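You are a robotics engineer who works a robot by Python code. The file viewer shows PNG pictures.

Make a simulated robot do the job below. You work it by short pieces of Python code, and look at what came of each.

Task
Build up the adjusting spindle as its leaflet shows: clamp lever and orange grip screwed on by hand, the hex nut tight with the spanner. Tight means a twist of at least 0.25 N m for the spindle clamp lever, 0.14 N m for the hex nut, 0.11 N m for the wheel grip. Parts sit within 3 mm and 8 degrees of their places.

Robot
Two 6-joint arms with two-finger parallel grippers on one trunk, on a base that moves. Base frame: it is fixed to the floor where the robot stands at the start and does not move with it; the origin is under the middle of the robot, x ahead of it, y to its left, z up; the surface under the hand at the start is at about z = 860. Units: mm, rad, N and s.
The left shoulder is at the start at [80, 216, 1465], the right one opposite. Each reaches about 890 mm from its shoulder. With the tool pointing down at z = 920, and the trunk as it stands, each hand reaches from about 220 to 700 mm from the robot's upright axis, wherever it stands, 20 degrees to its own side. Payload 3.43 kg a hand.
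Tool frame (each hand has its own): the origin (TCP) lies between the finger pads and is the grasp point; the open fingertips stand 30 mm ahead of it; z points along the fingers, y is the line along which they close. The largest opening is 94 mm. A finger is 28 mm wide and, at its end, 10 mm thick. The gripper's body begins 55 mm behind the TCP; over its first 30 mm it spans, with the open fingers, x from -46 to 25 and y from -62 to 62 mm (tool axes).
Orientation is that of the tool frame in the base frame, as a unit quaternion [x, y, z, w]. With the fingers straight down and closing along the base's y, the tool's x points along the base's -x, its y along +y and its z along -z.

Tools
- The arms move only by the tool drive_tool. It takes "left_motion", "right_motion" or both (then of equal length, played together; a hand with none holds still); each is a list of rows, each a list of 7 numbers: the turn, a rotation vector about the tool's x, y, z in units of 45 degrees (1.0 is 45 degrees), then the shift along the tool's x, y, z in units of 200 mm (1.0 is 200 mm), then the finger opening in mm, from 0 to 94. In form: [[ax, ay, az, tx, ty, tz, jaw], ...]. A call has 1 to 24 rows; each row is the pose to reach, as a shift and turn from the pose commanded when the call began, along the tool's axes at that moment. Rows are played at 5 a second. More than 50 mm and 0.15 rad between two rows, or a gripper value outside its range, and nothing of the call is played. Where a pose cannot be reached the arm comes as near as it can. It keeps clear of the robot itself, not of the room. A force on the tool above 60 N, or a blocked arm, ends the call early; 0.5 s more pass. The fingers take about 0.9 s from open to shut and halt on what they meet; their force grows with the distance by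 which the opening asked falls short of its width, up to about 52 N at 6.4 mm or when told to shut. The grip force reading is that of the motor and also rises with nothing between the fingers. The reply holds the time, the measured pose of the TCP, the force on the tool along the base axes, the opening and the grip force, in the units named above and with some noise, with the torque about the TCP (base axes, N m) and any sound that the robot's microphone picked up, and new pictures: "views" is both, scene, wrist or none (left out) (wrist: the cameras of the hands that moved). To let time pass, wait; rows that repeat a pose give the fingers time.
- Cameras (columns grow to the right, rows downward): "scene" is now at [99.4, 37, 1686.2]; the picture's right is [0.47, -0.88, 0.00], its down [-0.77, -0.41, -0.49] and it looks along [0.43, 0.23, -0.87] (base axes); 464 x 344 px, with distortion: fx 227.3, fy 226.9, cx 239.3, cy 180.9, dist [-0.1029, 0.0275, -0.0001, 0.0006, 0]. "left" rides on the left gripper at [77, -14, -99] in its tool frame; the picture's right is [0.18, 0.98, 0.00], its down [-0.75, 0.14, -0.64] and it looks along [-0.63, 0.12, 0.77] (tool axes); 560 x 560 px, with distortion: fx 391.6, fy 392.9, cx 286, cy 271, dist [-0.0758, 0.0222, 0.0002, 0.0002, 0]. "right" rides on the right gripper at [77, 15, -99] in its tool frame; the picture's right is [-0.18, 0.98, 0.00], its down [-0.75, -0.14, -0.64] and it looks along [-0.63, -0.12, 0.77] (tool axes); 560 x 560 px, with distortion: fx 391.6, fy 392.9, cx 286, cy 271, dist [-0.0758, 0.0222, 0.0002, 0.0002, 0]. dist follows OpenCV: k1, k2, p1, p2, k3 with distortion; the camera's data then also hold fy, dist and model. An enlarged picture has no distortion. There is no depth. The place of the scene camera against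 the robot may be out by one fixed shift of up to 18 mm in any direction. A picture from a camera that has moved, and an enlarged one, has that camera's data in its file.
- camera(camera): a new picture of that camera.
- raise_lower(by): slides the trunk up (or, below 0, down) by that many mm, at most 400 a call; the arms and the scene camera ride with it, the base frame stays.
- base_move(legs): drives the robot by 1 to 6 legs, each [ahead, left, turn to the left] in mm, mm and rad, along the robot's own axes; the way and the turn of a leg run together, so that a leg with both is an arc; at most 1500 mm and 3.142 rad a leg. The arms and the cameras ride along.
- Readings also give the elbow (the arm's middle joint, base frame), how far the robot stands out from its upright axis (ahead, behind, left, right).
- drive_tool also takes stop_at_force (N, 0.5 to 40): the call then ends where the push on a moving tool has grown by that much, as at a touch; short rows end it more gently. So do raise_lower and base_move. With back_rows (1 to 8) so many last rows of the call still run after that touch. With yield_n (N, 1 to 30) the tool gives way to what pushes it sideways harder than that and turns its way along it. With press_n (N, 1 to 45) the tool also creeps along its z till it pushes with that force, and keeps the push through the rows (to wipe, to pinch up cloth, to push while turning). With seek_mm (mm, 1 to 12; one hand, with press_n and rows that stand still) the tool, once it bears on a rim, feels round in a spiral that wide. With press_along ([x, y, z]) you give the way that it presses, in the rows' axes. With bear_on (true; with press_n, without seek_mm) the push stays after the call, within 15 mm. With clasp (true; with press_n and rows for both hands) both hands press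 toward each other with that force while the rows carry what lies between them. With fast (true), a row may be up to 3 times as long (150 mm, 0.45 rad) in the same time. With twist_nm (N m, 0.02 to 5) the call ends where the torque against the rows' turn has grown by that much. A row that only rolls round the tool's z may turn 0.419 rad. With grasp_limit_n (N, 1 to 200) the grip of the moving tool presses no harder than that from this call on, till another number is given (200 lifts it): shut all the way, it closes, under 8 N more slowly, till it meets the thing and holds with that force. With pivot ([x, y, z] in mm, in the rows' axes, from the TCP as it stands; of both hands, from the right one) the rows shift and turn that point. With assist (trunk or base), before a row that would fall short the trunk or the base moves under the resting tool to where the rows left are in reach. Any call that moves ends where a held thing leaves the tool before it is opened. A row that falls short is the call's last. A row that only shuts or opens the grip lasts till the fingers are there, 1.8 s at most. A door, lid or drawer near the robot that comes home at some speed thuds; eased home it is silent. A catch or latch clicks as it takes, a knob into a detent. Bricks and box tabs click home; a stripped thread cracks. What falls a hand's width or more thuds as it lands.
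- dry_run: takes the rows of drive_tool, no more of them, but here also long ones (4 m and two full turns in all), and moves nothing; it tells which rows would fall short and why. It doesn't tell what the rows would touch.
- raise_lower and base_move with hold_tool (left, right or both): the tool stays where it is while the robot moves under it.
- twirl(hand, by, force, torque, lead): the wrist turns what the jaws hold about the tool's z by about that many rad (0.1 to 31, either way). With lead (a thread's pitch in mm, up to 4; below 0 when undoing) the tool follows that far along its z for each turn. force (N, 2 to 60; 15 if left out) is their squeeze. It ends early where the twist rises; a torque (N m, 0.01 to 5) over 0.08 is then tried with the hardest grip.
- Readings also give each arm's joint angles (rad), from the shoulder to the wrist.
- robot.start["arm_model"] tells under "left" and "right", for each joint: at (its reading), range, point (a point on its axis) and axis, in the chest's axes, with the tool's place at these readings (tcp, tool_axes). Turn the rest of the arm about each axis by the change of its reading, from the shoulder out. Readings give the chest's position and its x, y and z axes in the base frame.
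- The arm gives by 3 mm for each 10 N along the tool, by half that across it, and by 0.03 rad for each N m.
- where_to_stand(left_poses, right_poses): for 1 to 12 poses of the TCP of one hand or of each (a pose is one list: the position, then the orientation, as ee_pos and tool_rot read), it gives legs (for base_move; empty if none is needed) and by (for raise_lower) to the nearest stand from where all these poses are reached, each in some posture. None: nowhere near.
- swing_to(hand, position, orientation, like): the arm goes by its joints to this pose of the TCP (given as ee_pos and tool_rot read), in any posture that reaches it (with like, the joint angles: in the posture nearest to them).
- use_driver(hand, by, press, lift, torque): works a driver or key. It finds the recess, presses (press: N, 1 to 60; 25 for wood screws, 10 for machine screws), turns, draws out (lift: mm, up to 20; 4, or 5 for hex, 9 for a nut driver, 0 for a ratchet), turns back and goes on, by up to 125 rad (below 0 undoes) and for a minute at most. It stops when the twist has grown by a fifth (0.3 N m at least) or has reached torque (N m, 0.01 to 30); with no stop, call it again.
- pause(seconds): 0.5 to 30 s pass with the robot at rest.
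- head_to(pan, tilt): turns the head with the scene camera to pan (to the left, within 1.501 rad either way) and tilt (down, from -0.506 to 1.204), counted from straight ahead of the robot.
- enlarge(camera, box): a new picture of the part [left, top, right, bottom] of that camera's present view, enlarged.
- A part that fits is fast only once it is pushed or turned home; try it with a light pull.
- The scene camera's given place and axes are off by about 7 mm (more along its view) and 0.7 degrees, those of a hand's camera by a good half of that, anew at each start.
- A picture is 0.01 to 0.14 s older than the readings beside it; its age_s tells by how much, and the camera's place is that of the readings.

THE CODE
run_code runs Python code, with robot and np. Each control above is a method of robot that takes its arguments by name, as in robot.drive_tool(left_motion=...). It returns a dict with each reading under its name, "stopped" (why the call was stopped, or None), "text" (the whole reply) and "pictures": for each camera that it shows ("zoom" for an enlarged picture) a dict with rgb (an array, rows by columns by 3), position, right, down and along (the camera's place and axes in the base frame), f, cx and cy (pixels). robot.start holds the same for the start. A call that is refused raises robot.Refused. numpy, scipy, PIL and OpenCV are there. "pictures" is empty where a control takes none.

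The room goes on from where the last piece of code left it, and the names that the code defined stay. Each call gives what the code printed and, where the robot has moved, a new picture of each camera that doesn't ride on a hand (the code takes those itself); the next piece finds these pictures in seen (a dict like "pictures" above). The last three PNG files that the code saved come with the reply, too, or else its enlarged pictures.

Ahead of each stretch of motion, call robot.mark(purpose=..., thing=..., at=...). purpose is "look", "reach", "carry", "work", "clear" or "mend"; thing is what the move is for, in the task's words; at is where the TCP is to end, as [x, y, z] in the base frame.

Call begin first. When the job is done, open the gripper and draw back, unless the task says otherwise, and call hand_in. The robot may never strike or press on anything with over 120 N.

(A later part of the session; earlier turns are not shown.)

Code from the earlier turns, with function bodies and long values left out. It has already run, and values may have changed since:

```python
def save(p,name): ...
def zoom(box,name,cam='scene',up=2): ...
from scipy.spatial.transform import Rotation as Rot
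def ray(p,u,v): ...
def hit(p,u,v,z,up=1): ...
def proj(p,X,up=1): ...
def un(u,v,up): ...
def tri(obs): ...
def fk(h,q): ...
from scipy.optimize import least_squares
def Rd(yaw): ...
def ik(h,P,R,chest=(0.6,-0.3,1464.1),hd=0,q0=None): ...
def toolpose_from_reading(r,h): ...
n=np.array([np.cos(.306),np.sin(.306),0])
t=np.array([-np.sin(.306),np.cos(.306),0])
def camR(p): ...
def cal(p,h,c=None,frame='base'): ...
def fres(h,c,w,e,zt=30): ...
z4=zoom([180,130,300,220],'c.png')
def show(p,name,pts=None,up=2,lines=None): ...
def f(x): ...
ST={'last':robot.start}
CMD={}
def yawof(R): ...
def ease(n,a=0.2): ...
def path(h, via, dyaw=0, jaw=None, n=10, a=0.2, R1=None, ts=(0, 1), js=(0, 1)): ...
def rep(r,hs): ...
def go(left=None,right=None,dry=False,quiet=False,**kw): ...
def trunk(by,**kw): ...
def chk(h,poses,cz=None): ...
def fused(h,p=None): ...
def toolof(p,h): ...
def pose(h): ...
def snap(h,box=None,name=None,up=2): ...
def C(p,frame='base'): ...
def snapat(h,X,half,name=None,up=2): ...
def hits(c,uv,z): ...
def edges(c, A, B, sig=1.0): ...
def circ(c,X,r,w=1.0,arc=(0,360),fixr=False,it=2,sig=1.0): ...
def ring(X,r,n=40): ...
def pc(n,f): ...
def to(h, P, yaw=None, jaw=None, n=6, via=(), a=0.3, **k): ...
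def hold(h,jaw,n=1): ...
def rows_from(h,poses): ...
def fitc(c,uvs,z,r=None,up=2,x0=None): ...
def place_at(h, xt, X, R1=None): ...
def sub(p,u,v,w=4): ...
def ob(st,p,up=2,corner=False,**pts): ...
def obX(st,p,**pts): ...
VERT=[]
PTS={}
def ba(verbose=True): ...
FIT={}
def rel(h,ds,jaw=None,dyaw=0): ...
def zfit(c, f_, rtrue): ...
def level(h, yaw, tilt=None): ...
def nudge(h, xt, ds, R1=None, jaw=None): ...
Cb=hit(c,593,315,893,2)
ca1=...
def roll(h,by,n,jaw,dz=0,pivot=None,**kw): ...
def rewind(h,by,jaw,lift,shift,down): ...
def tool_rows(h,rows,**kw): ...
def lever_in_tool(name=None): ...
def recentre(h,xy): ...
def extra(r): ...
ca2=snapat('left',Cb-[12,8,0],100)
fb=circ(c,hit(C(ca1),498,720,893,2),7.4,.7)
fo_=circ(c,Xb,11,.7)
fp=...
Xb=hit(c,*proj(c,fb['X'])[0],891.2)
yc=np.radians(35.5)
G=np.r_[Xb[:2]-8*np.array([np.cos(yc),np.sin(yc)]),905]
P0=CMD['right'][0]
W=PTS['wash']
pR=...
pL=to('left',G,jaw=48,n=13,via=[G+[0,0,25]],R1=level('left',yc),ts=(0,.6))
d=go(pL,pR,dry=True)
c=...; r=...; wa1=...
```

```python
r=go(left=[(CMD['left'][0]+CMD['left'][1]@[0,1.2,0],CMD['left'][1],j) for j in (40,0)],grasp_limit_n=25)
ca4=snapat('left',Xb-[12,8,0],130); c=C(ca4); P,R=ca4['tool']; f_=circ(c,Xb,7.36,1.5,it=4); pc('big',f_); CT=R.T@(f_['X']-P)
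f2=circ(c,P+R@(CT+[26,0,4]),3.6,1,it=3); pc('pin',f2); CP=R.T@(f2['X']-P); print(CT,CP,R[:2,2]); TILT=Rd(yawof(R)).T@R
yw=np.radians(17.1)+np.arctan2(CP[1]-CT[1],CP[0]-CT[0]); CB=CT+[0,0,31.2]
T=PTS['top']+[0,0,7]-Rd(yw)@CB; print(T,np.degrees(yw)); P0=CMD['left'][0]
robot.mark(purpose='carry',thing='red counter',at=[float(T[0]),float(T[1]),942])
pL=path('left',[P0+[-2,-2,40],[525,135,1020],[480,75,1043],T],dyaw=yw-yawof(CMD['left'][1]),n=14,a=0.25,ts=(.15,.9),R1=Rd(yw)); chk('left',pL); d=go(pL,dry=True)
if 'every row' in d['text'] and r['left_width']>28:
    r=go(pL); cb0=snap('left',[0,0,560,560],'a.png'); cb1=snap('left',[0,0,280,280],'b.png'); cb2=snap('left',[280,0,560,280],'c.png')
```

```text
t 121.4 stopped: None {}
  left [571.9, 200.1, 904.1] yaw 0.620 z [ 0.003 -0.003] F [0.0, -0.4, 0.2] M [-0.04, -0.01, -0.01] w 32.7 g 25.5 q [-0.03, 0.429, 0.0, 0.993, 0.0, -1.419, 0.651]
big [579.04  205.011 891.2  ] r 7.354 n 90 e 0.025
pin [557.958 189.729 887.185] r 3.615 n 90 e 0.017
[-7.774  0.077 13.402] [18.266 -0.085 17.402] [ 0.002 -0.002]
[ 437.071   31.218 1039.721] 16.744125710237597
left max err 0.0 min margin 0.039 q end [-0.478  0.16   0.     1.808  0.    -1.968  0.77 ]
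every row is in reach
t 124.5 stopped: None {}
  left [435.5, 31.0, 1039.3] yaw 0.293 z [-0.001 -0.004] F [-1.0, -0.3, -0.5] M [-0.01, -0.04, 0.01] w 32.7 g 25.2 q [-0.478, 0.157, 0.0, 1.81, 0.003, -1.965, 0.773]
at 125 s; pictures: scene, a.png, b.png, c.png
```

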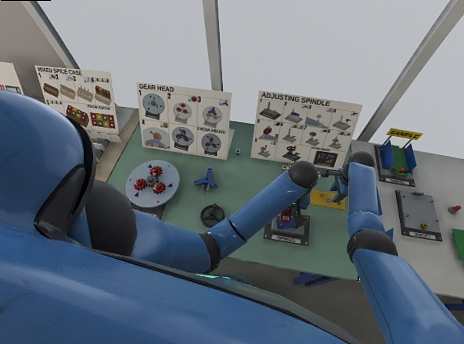

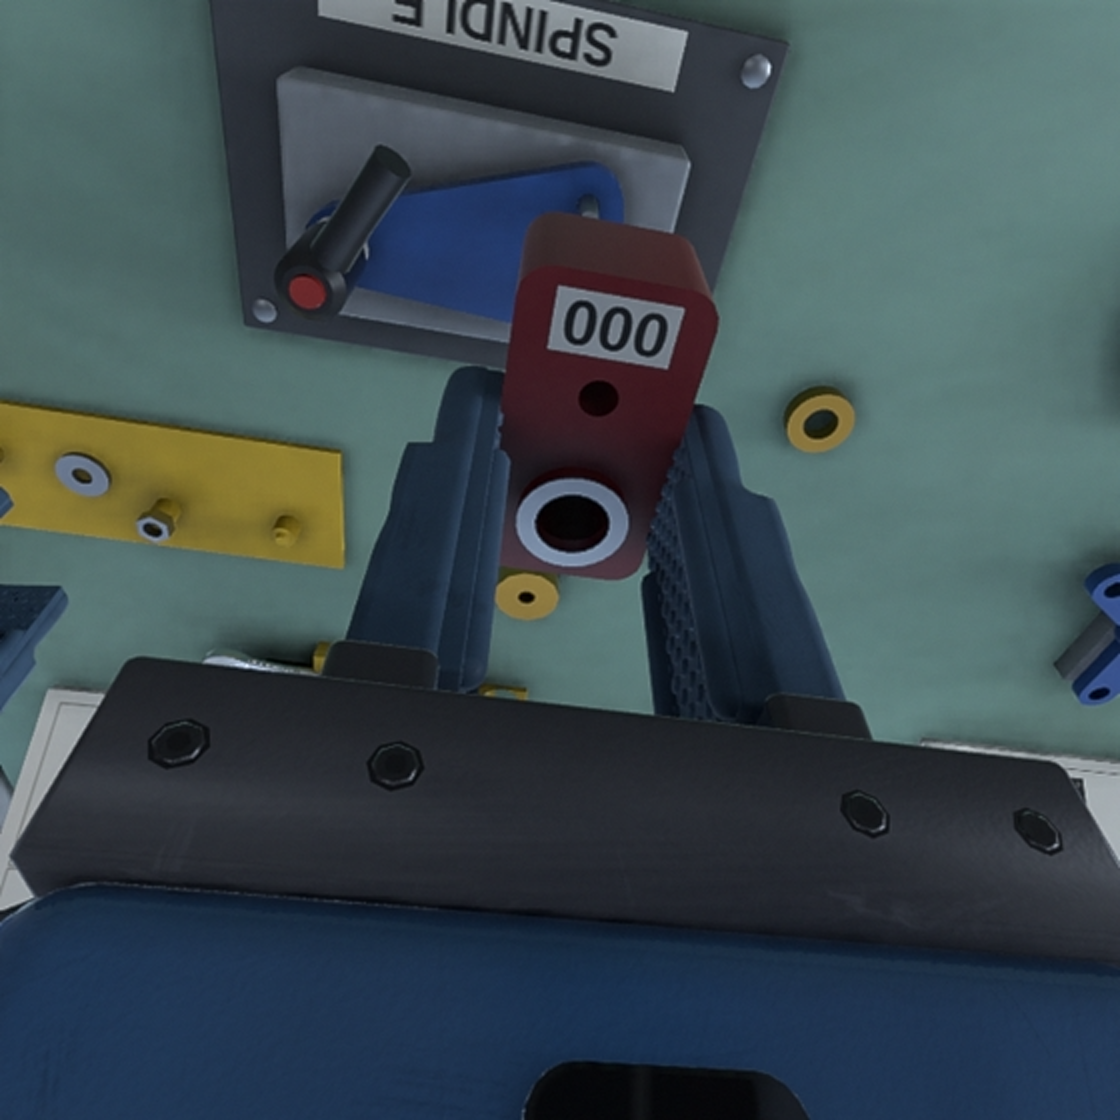

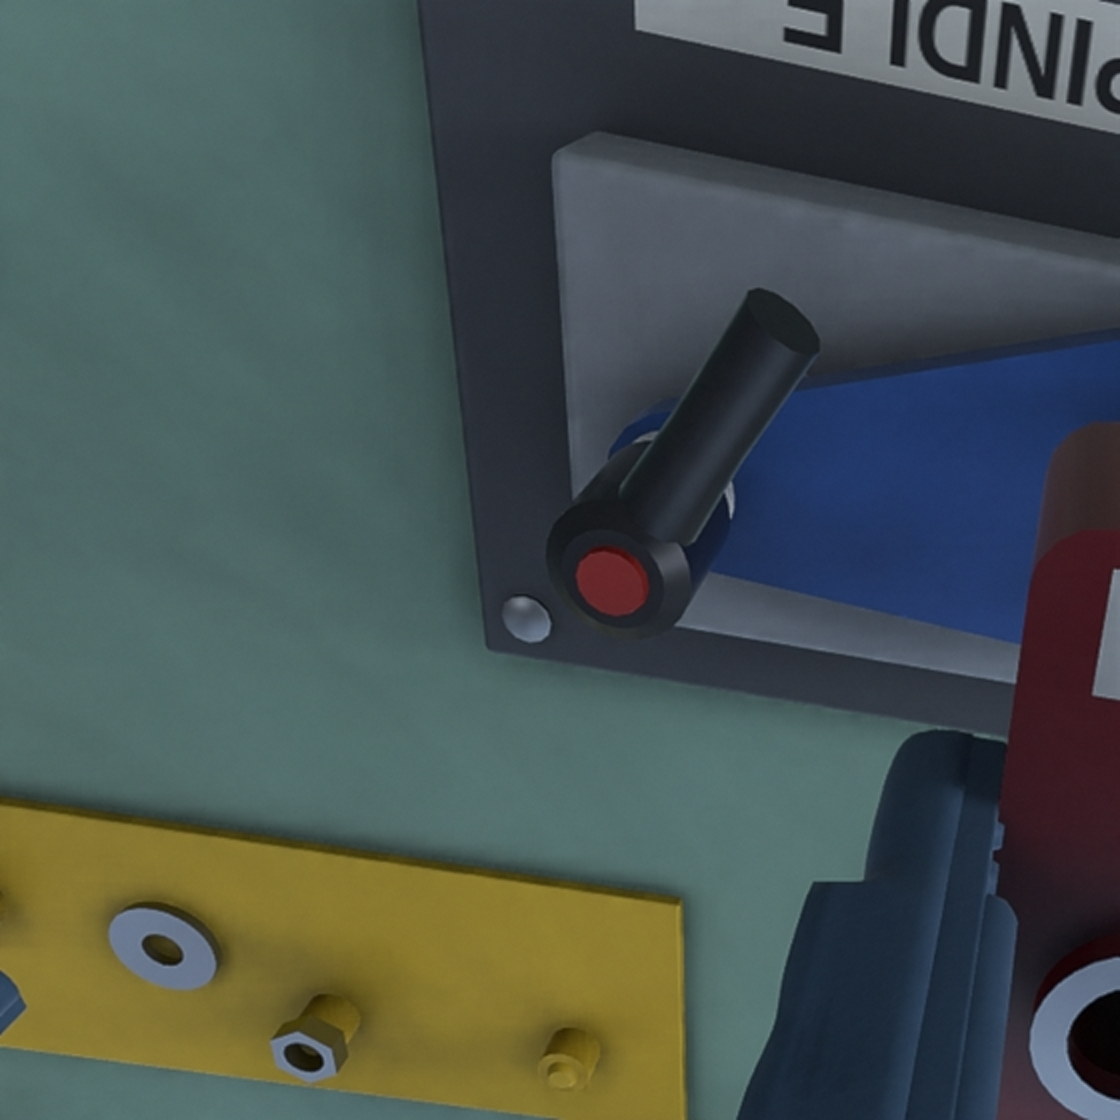

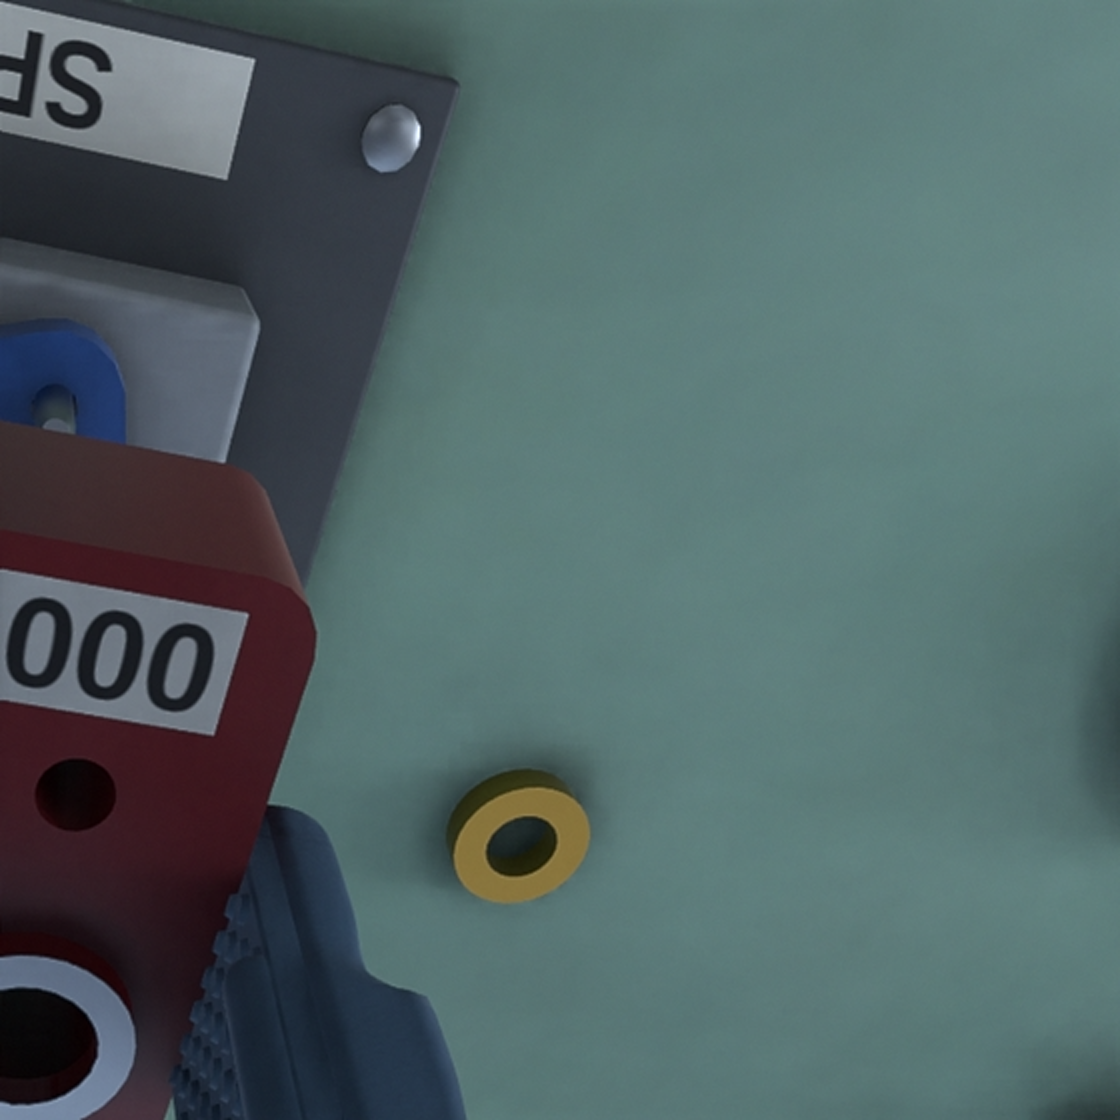

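```python
ob('l13',cb1,corner=True,l4=(635,28)); ob('l13',cb1,bfr=(527,619),k1=(682,904),peg=(561,1075),nut=(304,1056),wash=(162,949),lev=(612,582))
ob('l13',cb2,corner=True,l1=(254,59),l2=(227,180)); ob('l13',cb2,bnl=(392,138),ring=(522,846))
ob('r6',wa1,nut=(707,279),wash=(560,564)); PTS['lev']=np.r_[PTS['stud'][:2],936.]; VERT.append(('lev','stud'))
ba(['stud','top','pin','lev','wash','nut','k1'])
P,R=FIT['l13']; cb0['tool']=(P,R); c=C(cb0); f_=circ(c,P+R@CT,7.36,.8); pc('big',f_); CT=R.T@(f_['X']-P); print(CT); CB=CT+[0,0,31.2]
B=P+R@CB; e=PTS['top']-B; print('bottom',B,'err',e,'tilt',R[:2,2],'yaw',np.degrees(yawof(R)))
if np.linalg.norm(e[:2])<3:
    r=go(left=nudge('left',CB,[(e[0],e[1],z) for z in [-2,-10,-18,-22,-26,-30,-36,-42,-60,-80,-84,-88,-92,-95,-98,-101]]),stop_at_force=5)
    cb3=snap('left',[100,0,460,360],'a.png'); P,R=cb3['tool']; print(P+R@CB)
```

```text
cost 159.34982020064422 155
[ 4.641 -2.919 -0.806 -5.163 -0.749 -2.366 -7.584 -4.215  5.588  3.667 -1.636  2.951 13.708  0.687] 
 [0.321 0.178 0.385 0.967 1.379 0.735 0.323 0.213 0.354 1.19  1.622 0.872 0.053 0.139]
[]
k1 [569.78  -16.925 860.939] [0.244 0.186 0.456]
lev [466.473 -38.189 936.141] [0.185 0.168 0.482]
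nut [635.652 -80.53  879.071] [0.317 0.19  0.601]
pin [419.546  25.941 910.296] [0.2   0.197 0.416]
stud [466.476 -38.178 916.945] [0.178 0.164 0.351]
top [444.501  33.321 987.968] [0.226 0.227 0.349]
wash [ 631.571 -116.409  865.891] [0.294 0.212 0.588]
big [ 443.236   32.662 1024.927] r 7.233 n 73 e 0.078
[-7.689 -0.083 13.402]
bottom [443.198  32.558 993.727] err [ 1.303  0.763 -5.759] tilt [-0.001 -0.003] yaw 16.713394619722305
t 129.7 stopped: stopped in row 16 (left hand): the force on the tool changed by as much as was asked; the commanded pose now lies on the row's line, as far along as the tool got {}
  left [436.3, 32.4, 942.1] yaw 0.293 z [-0.004 -0.003] F [0.6, -0.9, 1.6] M [0.0, -0.11, -0.03] w 32.7 g 25.5 q [-0.475, 0.124, 0.0, 1.548, 0.003, -1.672, 0.768]
[443.53   33.394 897.84 ]
at 130 s; pictures: scene, a.png
```

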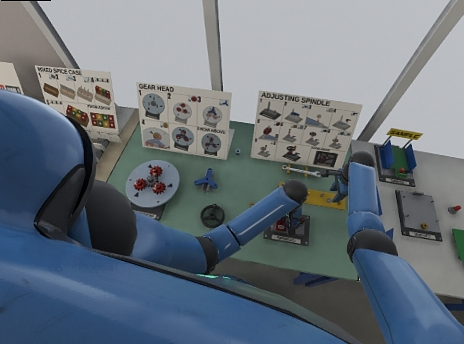

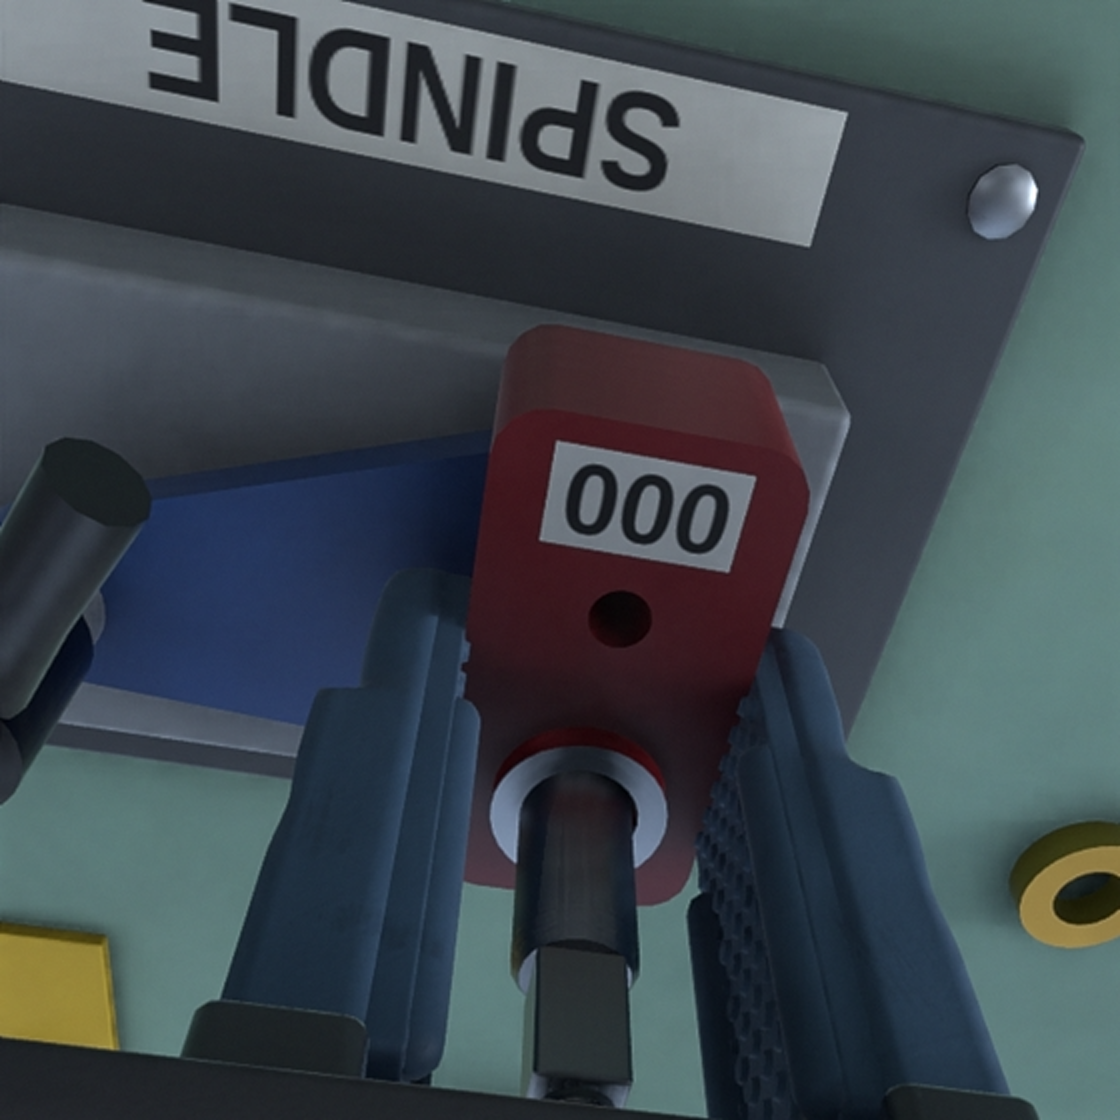

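```python
ob('l14',cb3,corner=True,l1=(848,113),l2=(810,248)); ob('l14',cb3,bnl=(1003,201),k1=(106,941))
zsl=snapat('scene',[660,335,880],45,'a.png'); c=C(zsl)
c4=C(z4); print('sleeve base',hit(c4,450,141,860,2),[hit(c4,449,121,z,2) for z in (880,884,888)],'ring',hit(c4,567,550,868,2),hit(C(cb2),522,846,868,2))
for nme,uv in (('gear leaflet',(359,189)),('spindle leaflet',(551,171))): X=hit(c4,*uv,860,2); print(nme,X,X@n,X@t)
SL=hit(c4,449,121,884,2); print(SL@n,SL@t)
def Rt(yaw,tilt): return Rd(yaw)@Rot.from_rotvec([0,-tilt,0]).as_matrix()
print(Rt(0.3,.52)[:,2])
def tcp_for(Xtop,R,hx=-11,hh=-13):
    # TCP such that the part's top centre lies hx toward the robot and hh above the TCP
    back=-R[:,2].copy(); back[2]=0; back/=np.linalg.norm(back); return np.array(Xtop)-back*hx-[0,0,hh]
G=tcp_for(SL,Rt(.3,.52)); print(G); chk('left',[(G,Rt(.3,.52),0)]); chk('left',[(tcp_for(PTS['top']+[0,0,35],Rt(-.3,.52)),Rt(-.3,.52),0)])
```

```text
sleeve base [664.646 340.741 860.   ] [array([663.666, 340.848, 880.   ]), array([660.904, 339.354, 884.   ]), array([658.142, 337.86 , 888.   ])] ring [457.039 160.835 868.   ] [457.295 158.865 868.   ]
gear leaflet [608.791 370.923 860.   ] 692.2500932263416 170.2957386594793
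spindle leaflet [673.391 278.151 860.   ] 725.9014144203375 62.37319031951312
732.4318848342672 124.49462113066889
[ 0.475  0.147 -0.868]
[650.395 336.103 897.   ]
left max err 0.0 min margin 0.844 q end [ 0.19   0.429  0.     0.879 -0.077 -0.793  0.15 ]
left max err 0.0 min margin 0.512 q end [-0.524 -0.144  0.     2.054 -0.112 -1.402  0.214]
at 130 s; pictures: a.png
```

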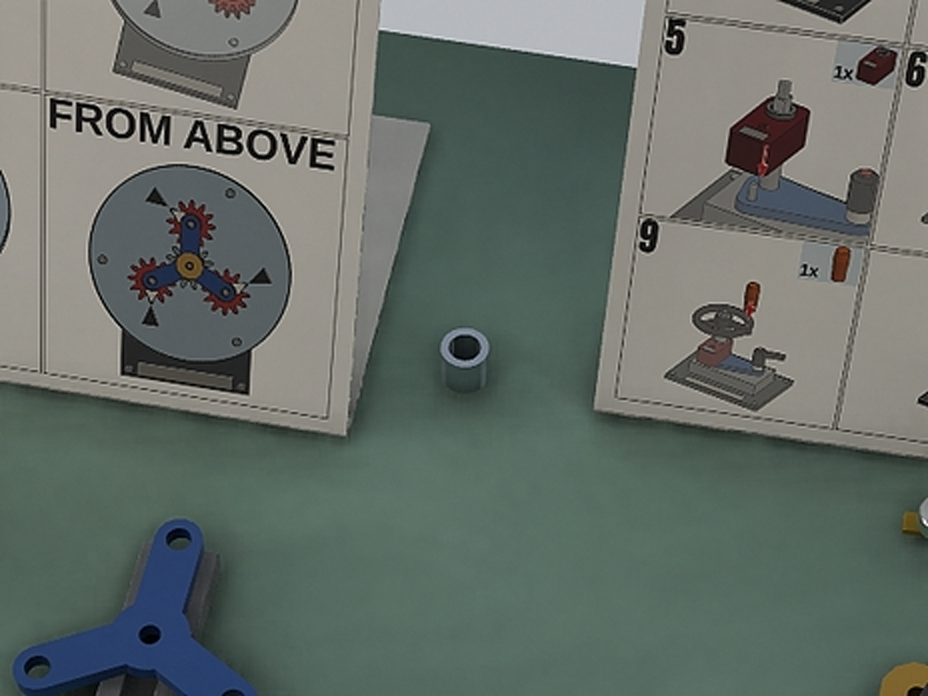

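```python
robot.mark(purpose='clear',thing='red counter',at=[437,32,1025])
r=go(left=hold('left',44,1),quiet=True)
SL=np.array([664,339.5,880.]); Rs=Rt(.3,.52); G=tcp_for(SL,Rs,-11,-17); H=G-50*Rs[:,2]; P0=CMD['left'][0]
pL=path('left',[P0+[0,0,45],P0+[0,1,84],[490,120,1020],H-45*Rs[:,2]-[0,15,0],H],jaw=36,n=18,a=0.2,ts=(.25,.9),js=(.3,.8),R1=Rs); chk('left',pL); d=go(pL,dry=True)
print(np.array([p[0] for p in pL[:7]]))
if 'every row' in d['text']:
    robot.mark(purpose='reach',thing='grey sleeve',at=list(map(float,G)))
    r=go(pL); va0=snap('left',None,'a.png'); va1=snapat('left',SL-[0,0,8],55,'b.png')
```

```text
left max err 0.0 min margin 0.077 q end [ 0.183  0.308  0.     1.208 -0.069 -1.     0.139]
every row is in reach
[[ 436.24    31.364  951.127]
 [ 436.24    31.364  968.119]
 [ 436.24    31.394  994.211]
 [ 436.24    32.234 1026.004]
 [ 442.62    43.463 1025.825]
 [ 459.973   71.706 1023.96 ]
 [ 480.464  104.675 1021.431]]
t 134.7 stopped: None {}
  left [629.4, 329.9, 940.8] yaw 0.298 z [0.474 0.141] F [-0.1, -0.6, 0.0] M [0.0, -0.01, 0.0] w 37.9 g 0.0 q [0.183, 0.307, 0.0, 1.21, -0.065, -1.0, 0.134]
at 135 s; pictures: scene, a.png, b.png
```

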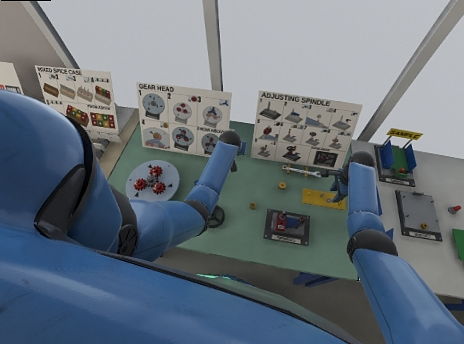

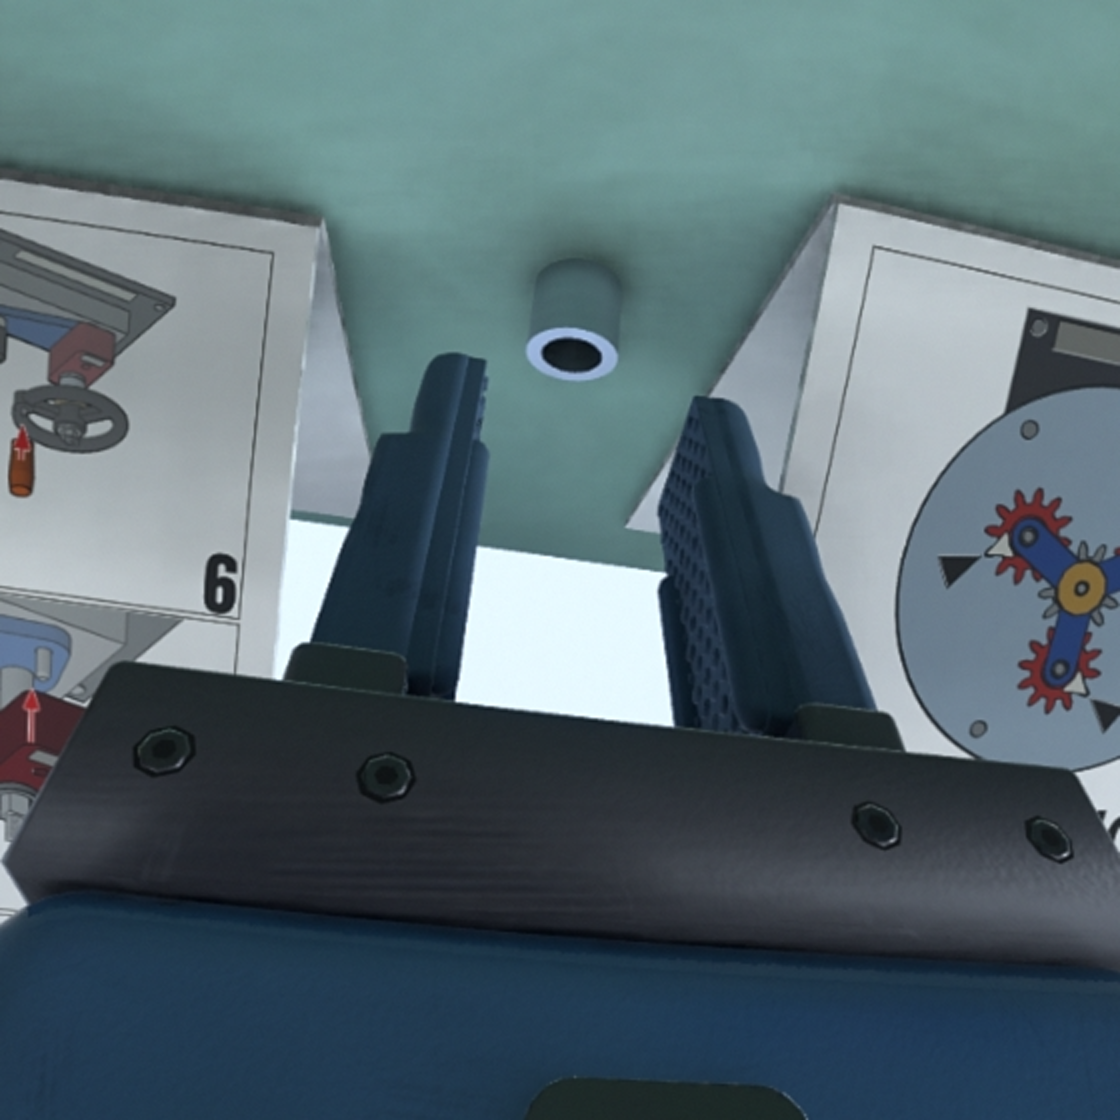

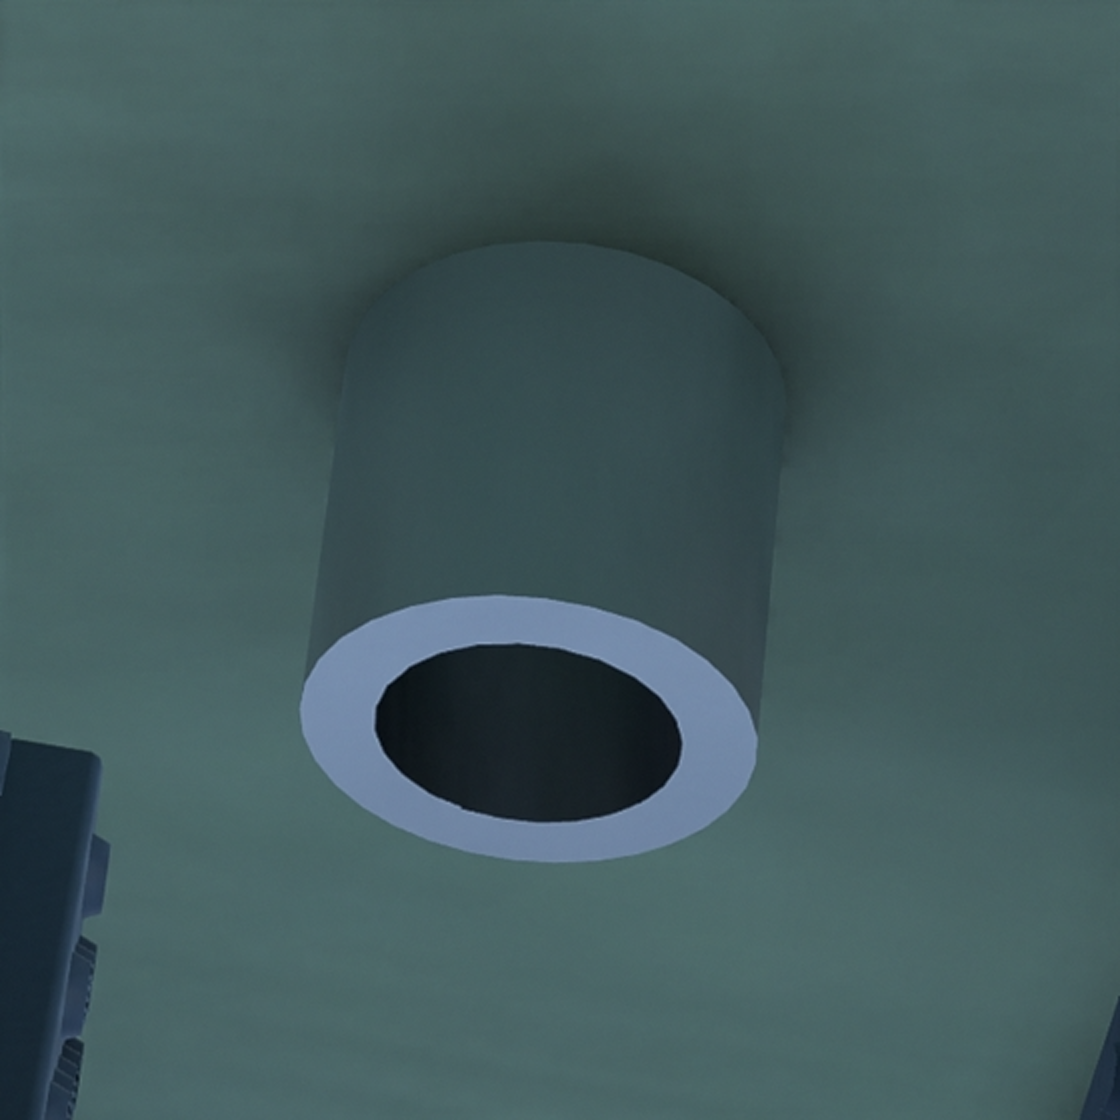

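```python
c=C(va1); fo=circ(c,hit(c,529,736,882,2),11,.8); fi=circ(c,fo['X'],7.4,.8); pc('out',fo);pc('in',fi); print(zfit(c,fo,10.98),zfit(c,fi,7.4))
fb_=fitc(c,[(362,315),(420,267),(480,247),(550,241),(630,254),(700,280),(760,330)],860,x0=fo['X']); print(fb_)
c0=C(va0)
for b,tp in (((838,198),(782,490)),((321,222),(277,660))):
    B=hit(c0,*b,860,2); o,d_=ray(c0,*un(*tp,2)); X=o+d_*((B-o)@t)/(d_@t); print('edge',B@n,B@t,X[2]-860,(X-B)@n)
SL=zfit(c,fo,10.98); G=tcp_for(SL,Rs,-11,0); G[2]=897.5
for xt in ([-46,62,-55],[-46,62,-85],[-14,35,0],[-14,28,30]): X=G+Rs@xt; print(xt,X@n,X@t,X[2]-860)
```

```text
out [663.693 338.31  882.   ] r 10.693 n 90 e 0.022
in [663.699 338.308 882.   ] r 7.172 n 90 e 0.025
[667.552 339.939 879.184] [668.269 340.238 878.664]
(array([666.77 , 339.661, 860.   ]), 11.11, 0.04)
edge 694.3424599623027 170.21898945357563 53.00425085717461 30.847595161507545
edge 729.7457146528309 60.35969675231354 92.16997374923744 55.178841880446285
[-46, 62, -55] 740.9103697291415 185.03918403802962 108.08654122308258
[-46, 62, -85] 726.0042339082989 185.1286219262119 134.12111661341214
[-14, 35, 0] 740.3065724853477 158.04232085767632 44.45632192981236
[-14, 28, 30] 755.1707085581899 150.95300896911604 18.421746539482797
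at 135 s; pictures: none, as the robot has not moved
```

```python
SL=hit(c,*proj(c,fo['X'])[0],879.6); obX('l15',va1,slv=fo['X']); G=tcp_for(SL,Rs,-10,0); G[2]=897.5
def want(h,R): return R@pose(h)[1].T@CMD[h][1]
r=go(left=to('left',G,jaw=36,n=7,R1=want('left',Rs)))
va2=snapat('left',SL-[0,0,8],75,'a.png'); c=C(va2); P,R=va2['tool']; fo=circ(c,SL,11,2.5,it=4); pc('out',fo); X=zfit(c,fo,10.98); print(X,X-P,R.T@(X-P))
```

```text
t 136.3 stopped: None {}
  left [658.8, 336.9, 897.5] yaw 0.308 z [0.474 0.148] F [0.0, -0.3, -0.1] M [0.01, 0.0, 0.04] w 37.9 g 0.0 q [0.187, 0.459, 0.0, 0.833, -0.082, -0.777, 0.162]
out [667.615 340.229 879.6  ] r 10.89 n 90 e 0.026
[668.6   340.694 879.07 ] [ 10.619   3.967 -18.223] [-0.781  0.602 21.438]
at 136 s; pictures: scene, a.png
```

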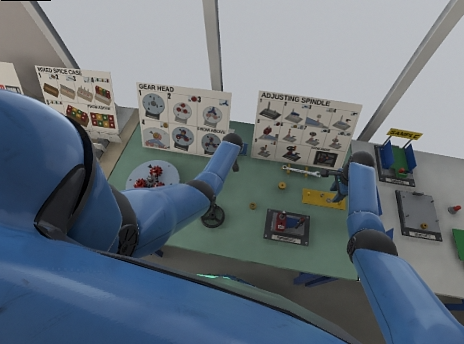

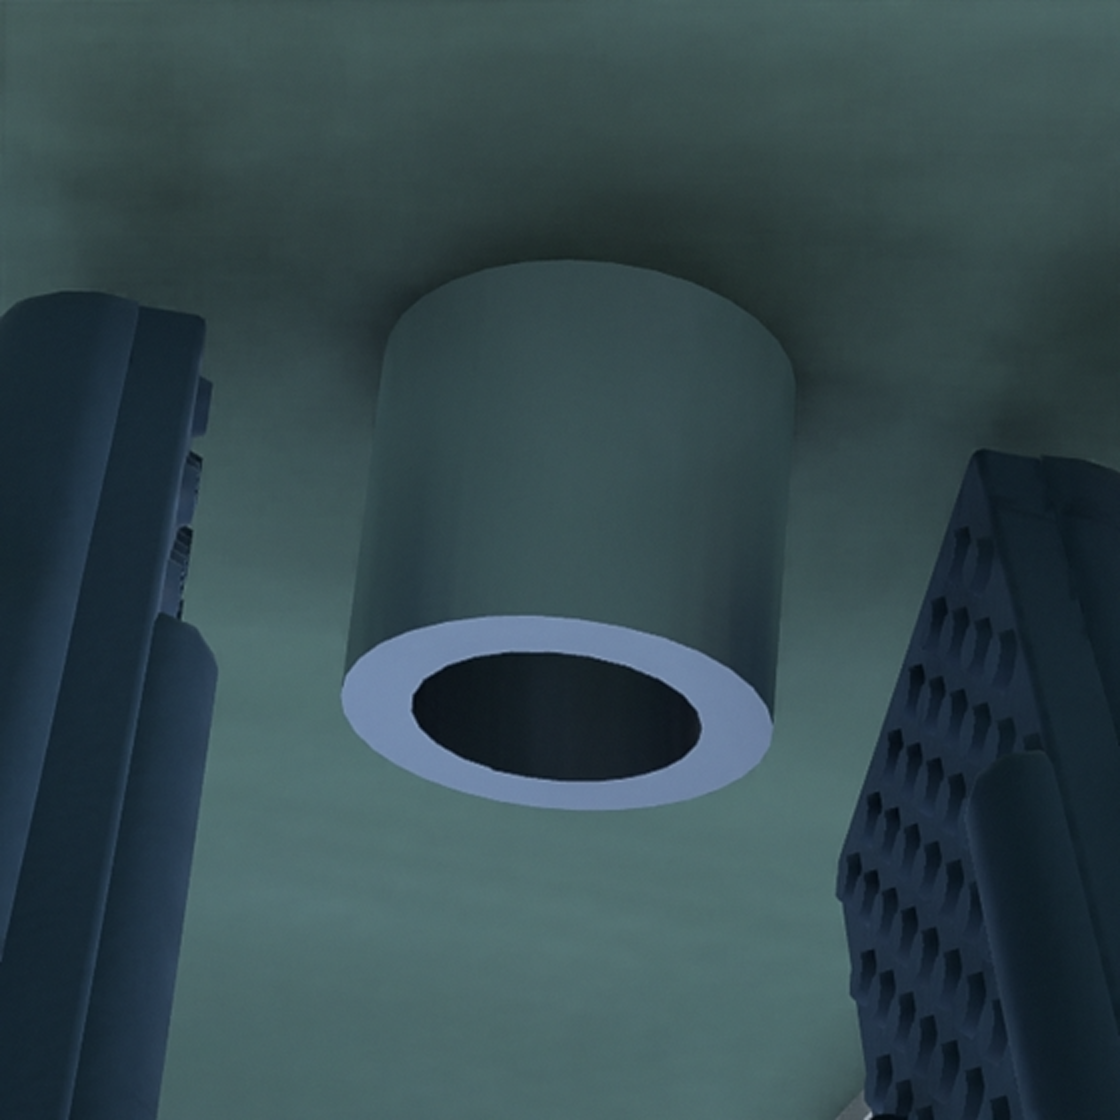

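```python
r=go(left=hold('left',0,1),grasp_limit_n=22)
def cyl3(c,X0,up0,items):
    # items: (edge pixels, radius, depth below the top); returns top centre and up axis
    a=np.cross(up0,[1,0,0]);a/=np.linalg.norm(a);b=np.cross(up0,a); D=[np.array([ray(c,u,v)[1] for u,v in uv]) for uv,_,_ in items]; o=c['position']
    def f(x):
        u=up0+x[3]*a+x[4]*b;u/=np.linalg.norm(u); out=[]
        for d,(_,r_,h_) in zip(D,items):
            Xc=x[:3]-u*h_; Q=o+d*(((Xc-o)@u)/(d@u))[:,None]; out.append(np.linalg.norm(Q-Xc,axis=1)-r_)
        return np.concatenate(out)
    s=least_squares(f,np.r_[X0,0,0],loss='cauchy',f_scale=.08,x_scale=[1,1,1,.01,.01]); u=up0+s.x[3]*a+s.x[4]*b
    return s.x[:3],u/np.linalg.norm(u),round(float(s.fun.std()),3)
va3=snapat('left',SL-[0,0,8],75,'a.png'); c=C(va3); P,R=va3['tool']; fi=circ(c,X,7.4,1.5,it=4); fo=circ(c,fi['X'],11,.6); pc('in',fi);pc('out',fo)
Xs,us,e_=cyl3(c,fi['X'],np.array([0,0,1.]),[(fi['uv'],7.365,0),(fo['uv'],10.98,0)]); print(Xs,us,e_); VT=R.T@(Xs-P); VU=R.T@[0,0,1.]; VB=VT-20*VU; Rgr=R.copy(); print(VT,VB)
P0=CMD['left'][0]
for yw in (-.4,0.,-.9,.3):
    R1=Rot.from_euler('z',yw-yawof(Rgr)).as_matrix()@Rgr; T=PTS['top']+[0,0,12]-R1@VB
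    pL=path('left',[P0-30*Rs[:,2]+[0,0,8],P0-80*Rs[:,2]+[0,-8,10],[520,180,1035],T],dyaw=yw-yawof(CMD['left'][1]),n=17,a=0.25,ts=(.2,.95),R1=R1); chk('left',pL); d=go(pL,dry=True)
```

```text
t 137.9 stopped: None {'left_mean force': [-0.12, -0.15, 0.1], 'right_mean force': [0.05, 0.05, 0.11]}
  left [657.2, 337.7, 898.8] yaw 0.307 z [0.477 0.154] F [0.6, 0.3, 0.0] M [0.02, 0.02, -0.02] w 20.6 g 20.4 q [0.188, 0.452, 0.0, 0.843, -0.084, -0.775, 0.162]
in [670.315 342.092 879.07 ] r 7.465 n 80 e 0.046
out [670.315 342.085 879.07 ] r 11.157 n 66 e 0.032
[668.344 341.162 880.113] [ 0.001 -0.     1.   ] 0.042
[-0.954 -0.077 21.389] [ 9.069 -0.089 38.696]
left max err 0.0 min margin 0.5 q end [-0.488 -0.152  0.     2.066 -0.045 -1.391  0.084]
every row is in reach
left max err 0.0 min margin 0.525 q end [-0.629 -0.108  0.     2.023 -0.301 -1.482  0.59 ]
every row is in reach
left max err 0.0 min margin 0.517 q end [-0.306 -0.113  0.     2.028  0.285 -1.472 -0.558]
every row is in reach
left max err 0.0 min margin 0.399 q end [-0.702 -0.04   0.     1.953 -0.436 -1.608  0.917]
every row is in reach
at 138 s; pictures: scene, a.png
```

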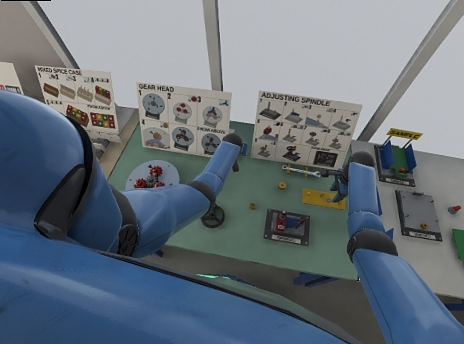

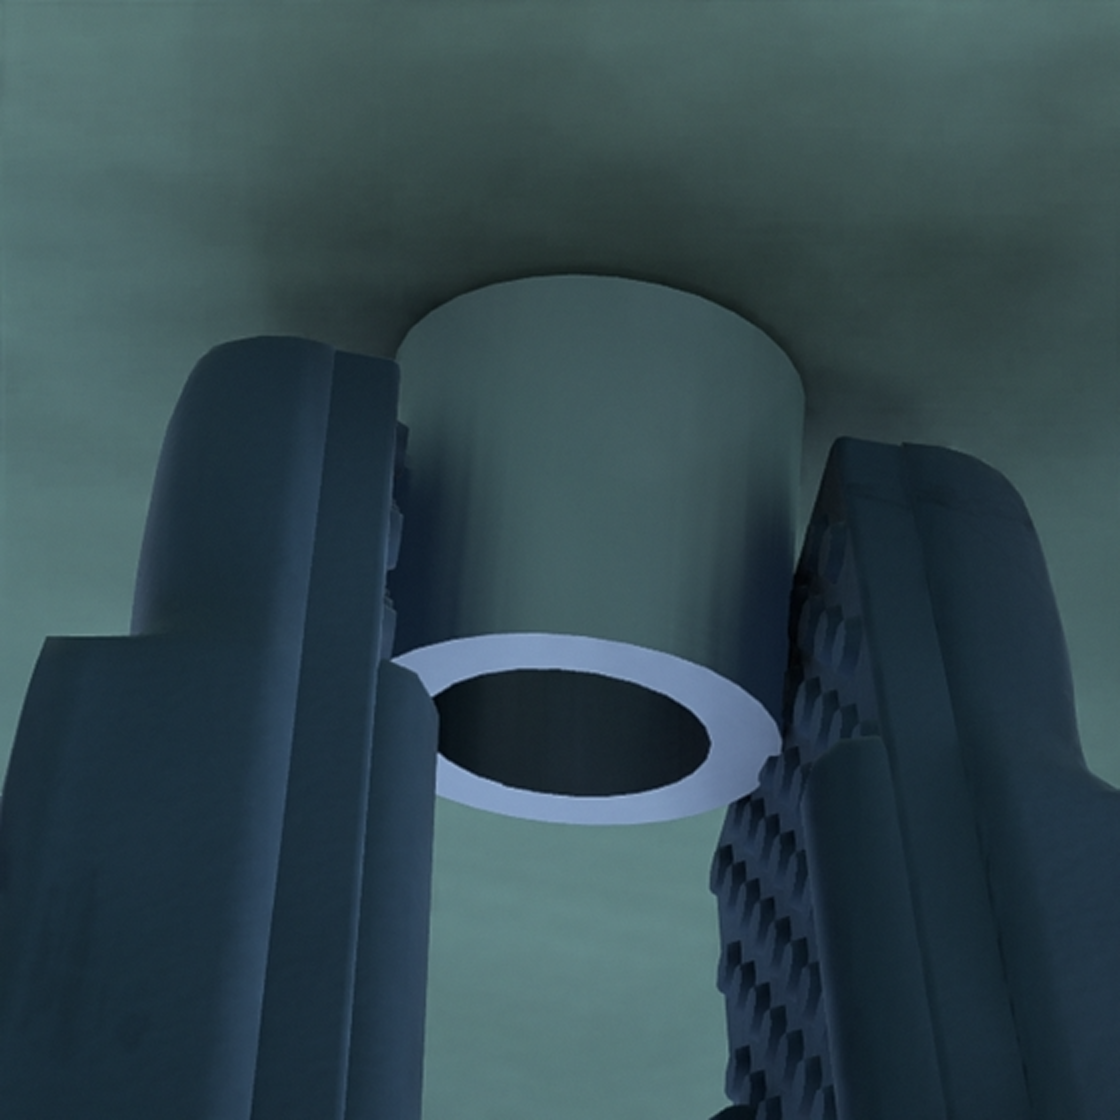

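```python
yw=-.4; R1=Rot.from_euler('z',yw-yawof(Rgr)).as_matrix()@Rgr; T=PTS['top']+[0,0,10]-R1@VB
pL=path('left',[P0-30*Rs[:,2]+[0,0,8],P0-80*Rs[:,2]+[0,-8,10],[520,180,1035],[455,70,1042],T],dyaw=yw-yawof(CMD['left'][1]),n=17,a=0.25,ts=(.2,.95),R1=R1)
robot.mark(purpose='carry',thing='grey sleeve',at=[float(T[0]),float(T[1]),967])
r=go(pL); vb0=snap('left',[0,0,560,560],'a.png'); vb1=snapat('left',PTS['top'],110,'b.png')
```

```text
t 141.7 stopped: None {}
  left [433.2, 37.5, 1037.1] yaw -0.397 z [ 0.464 -0.192] F [0.2, 0.3, -0.3] M [-0.04, 0.0, 0.0] w 20.6 g 19.9 q [-0.49, -0.155, 0.0, 2.065, -0.051, -1.386, 0.091]
at 142 s; pictures: scene, a.png, b.png
```

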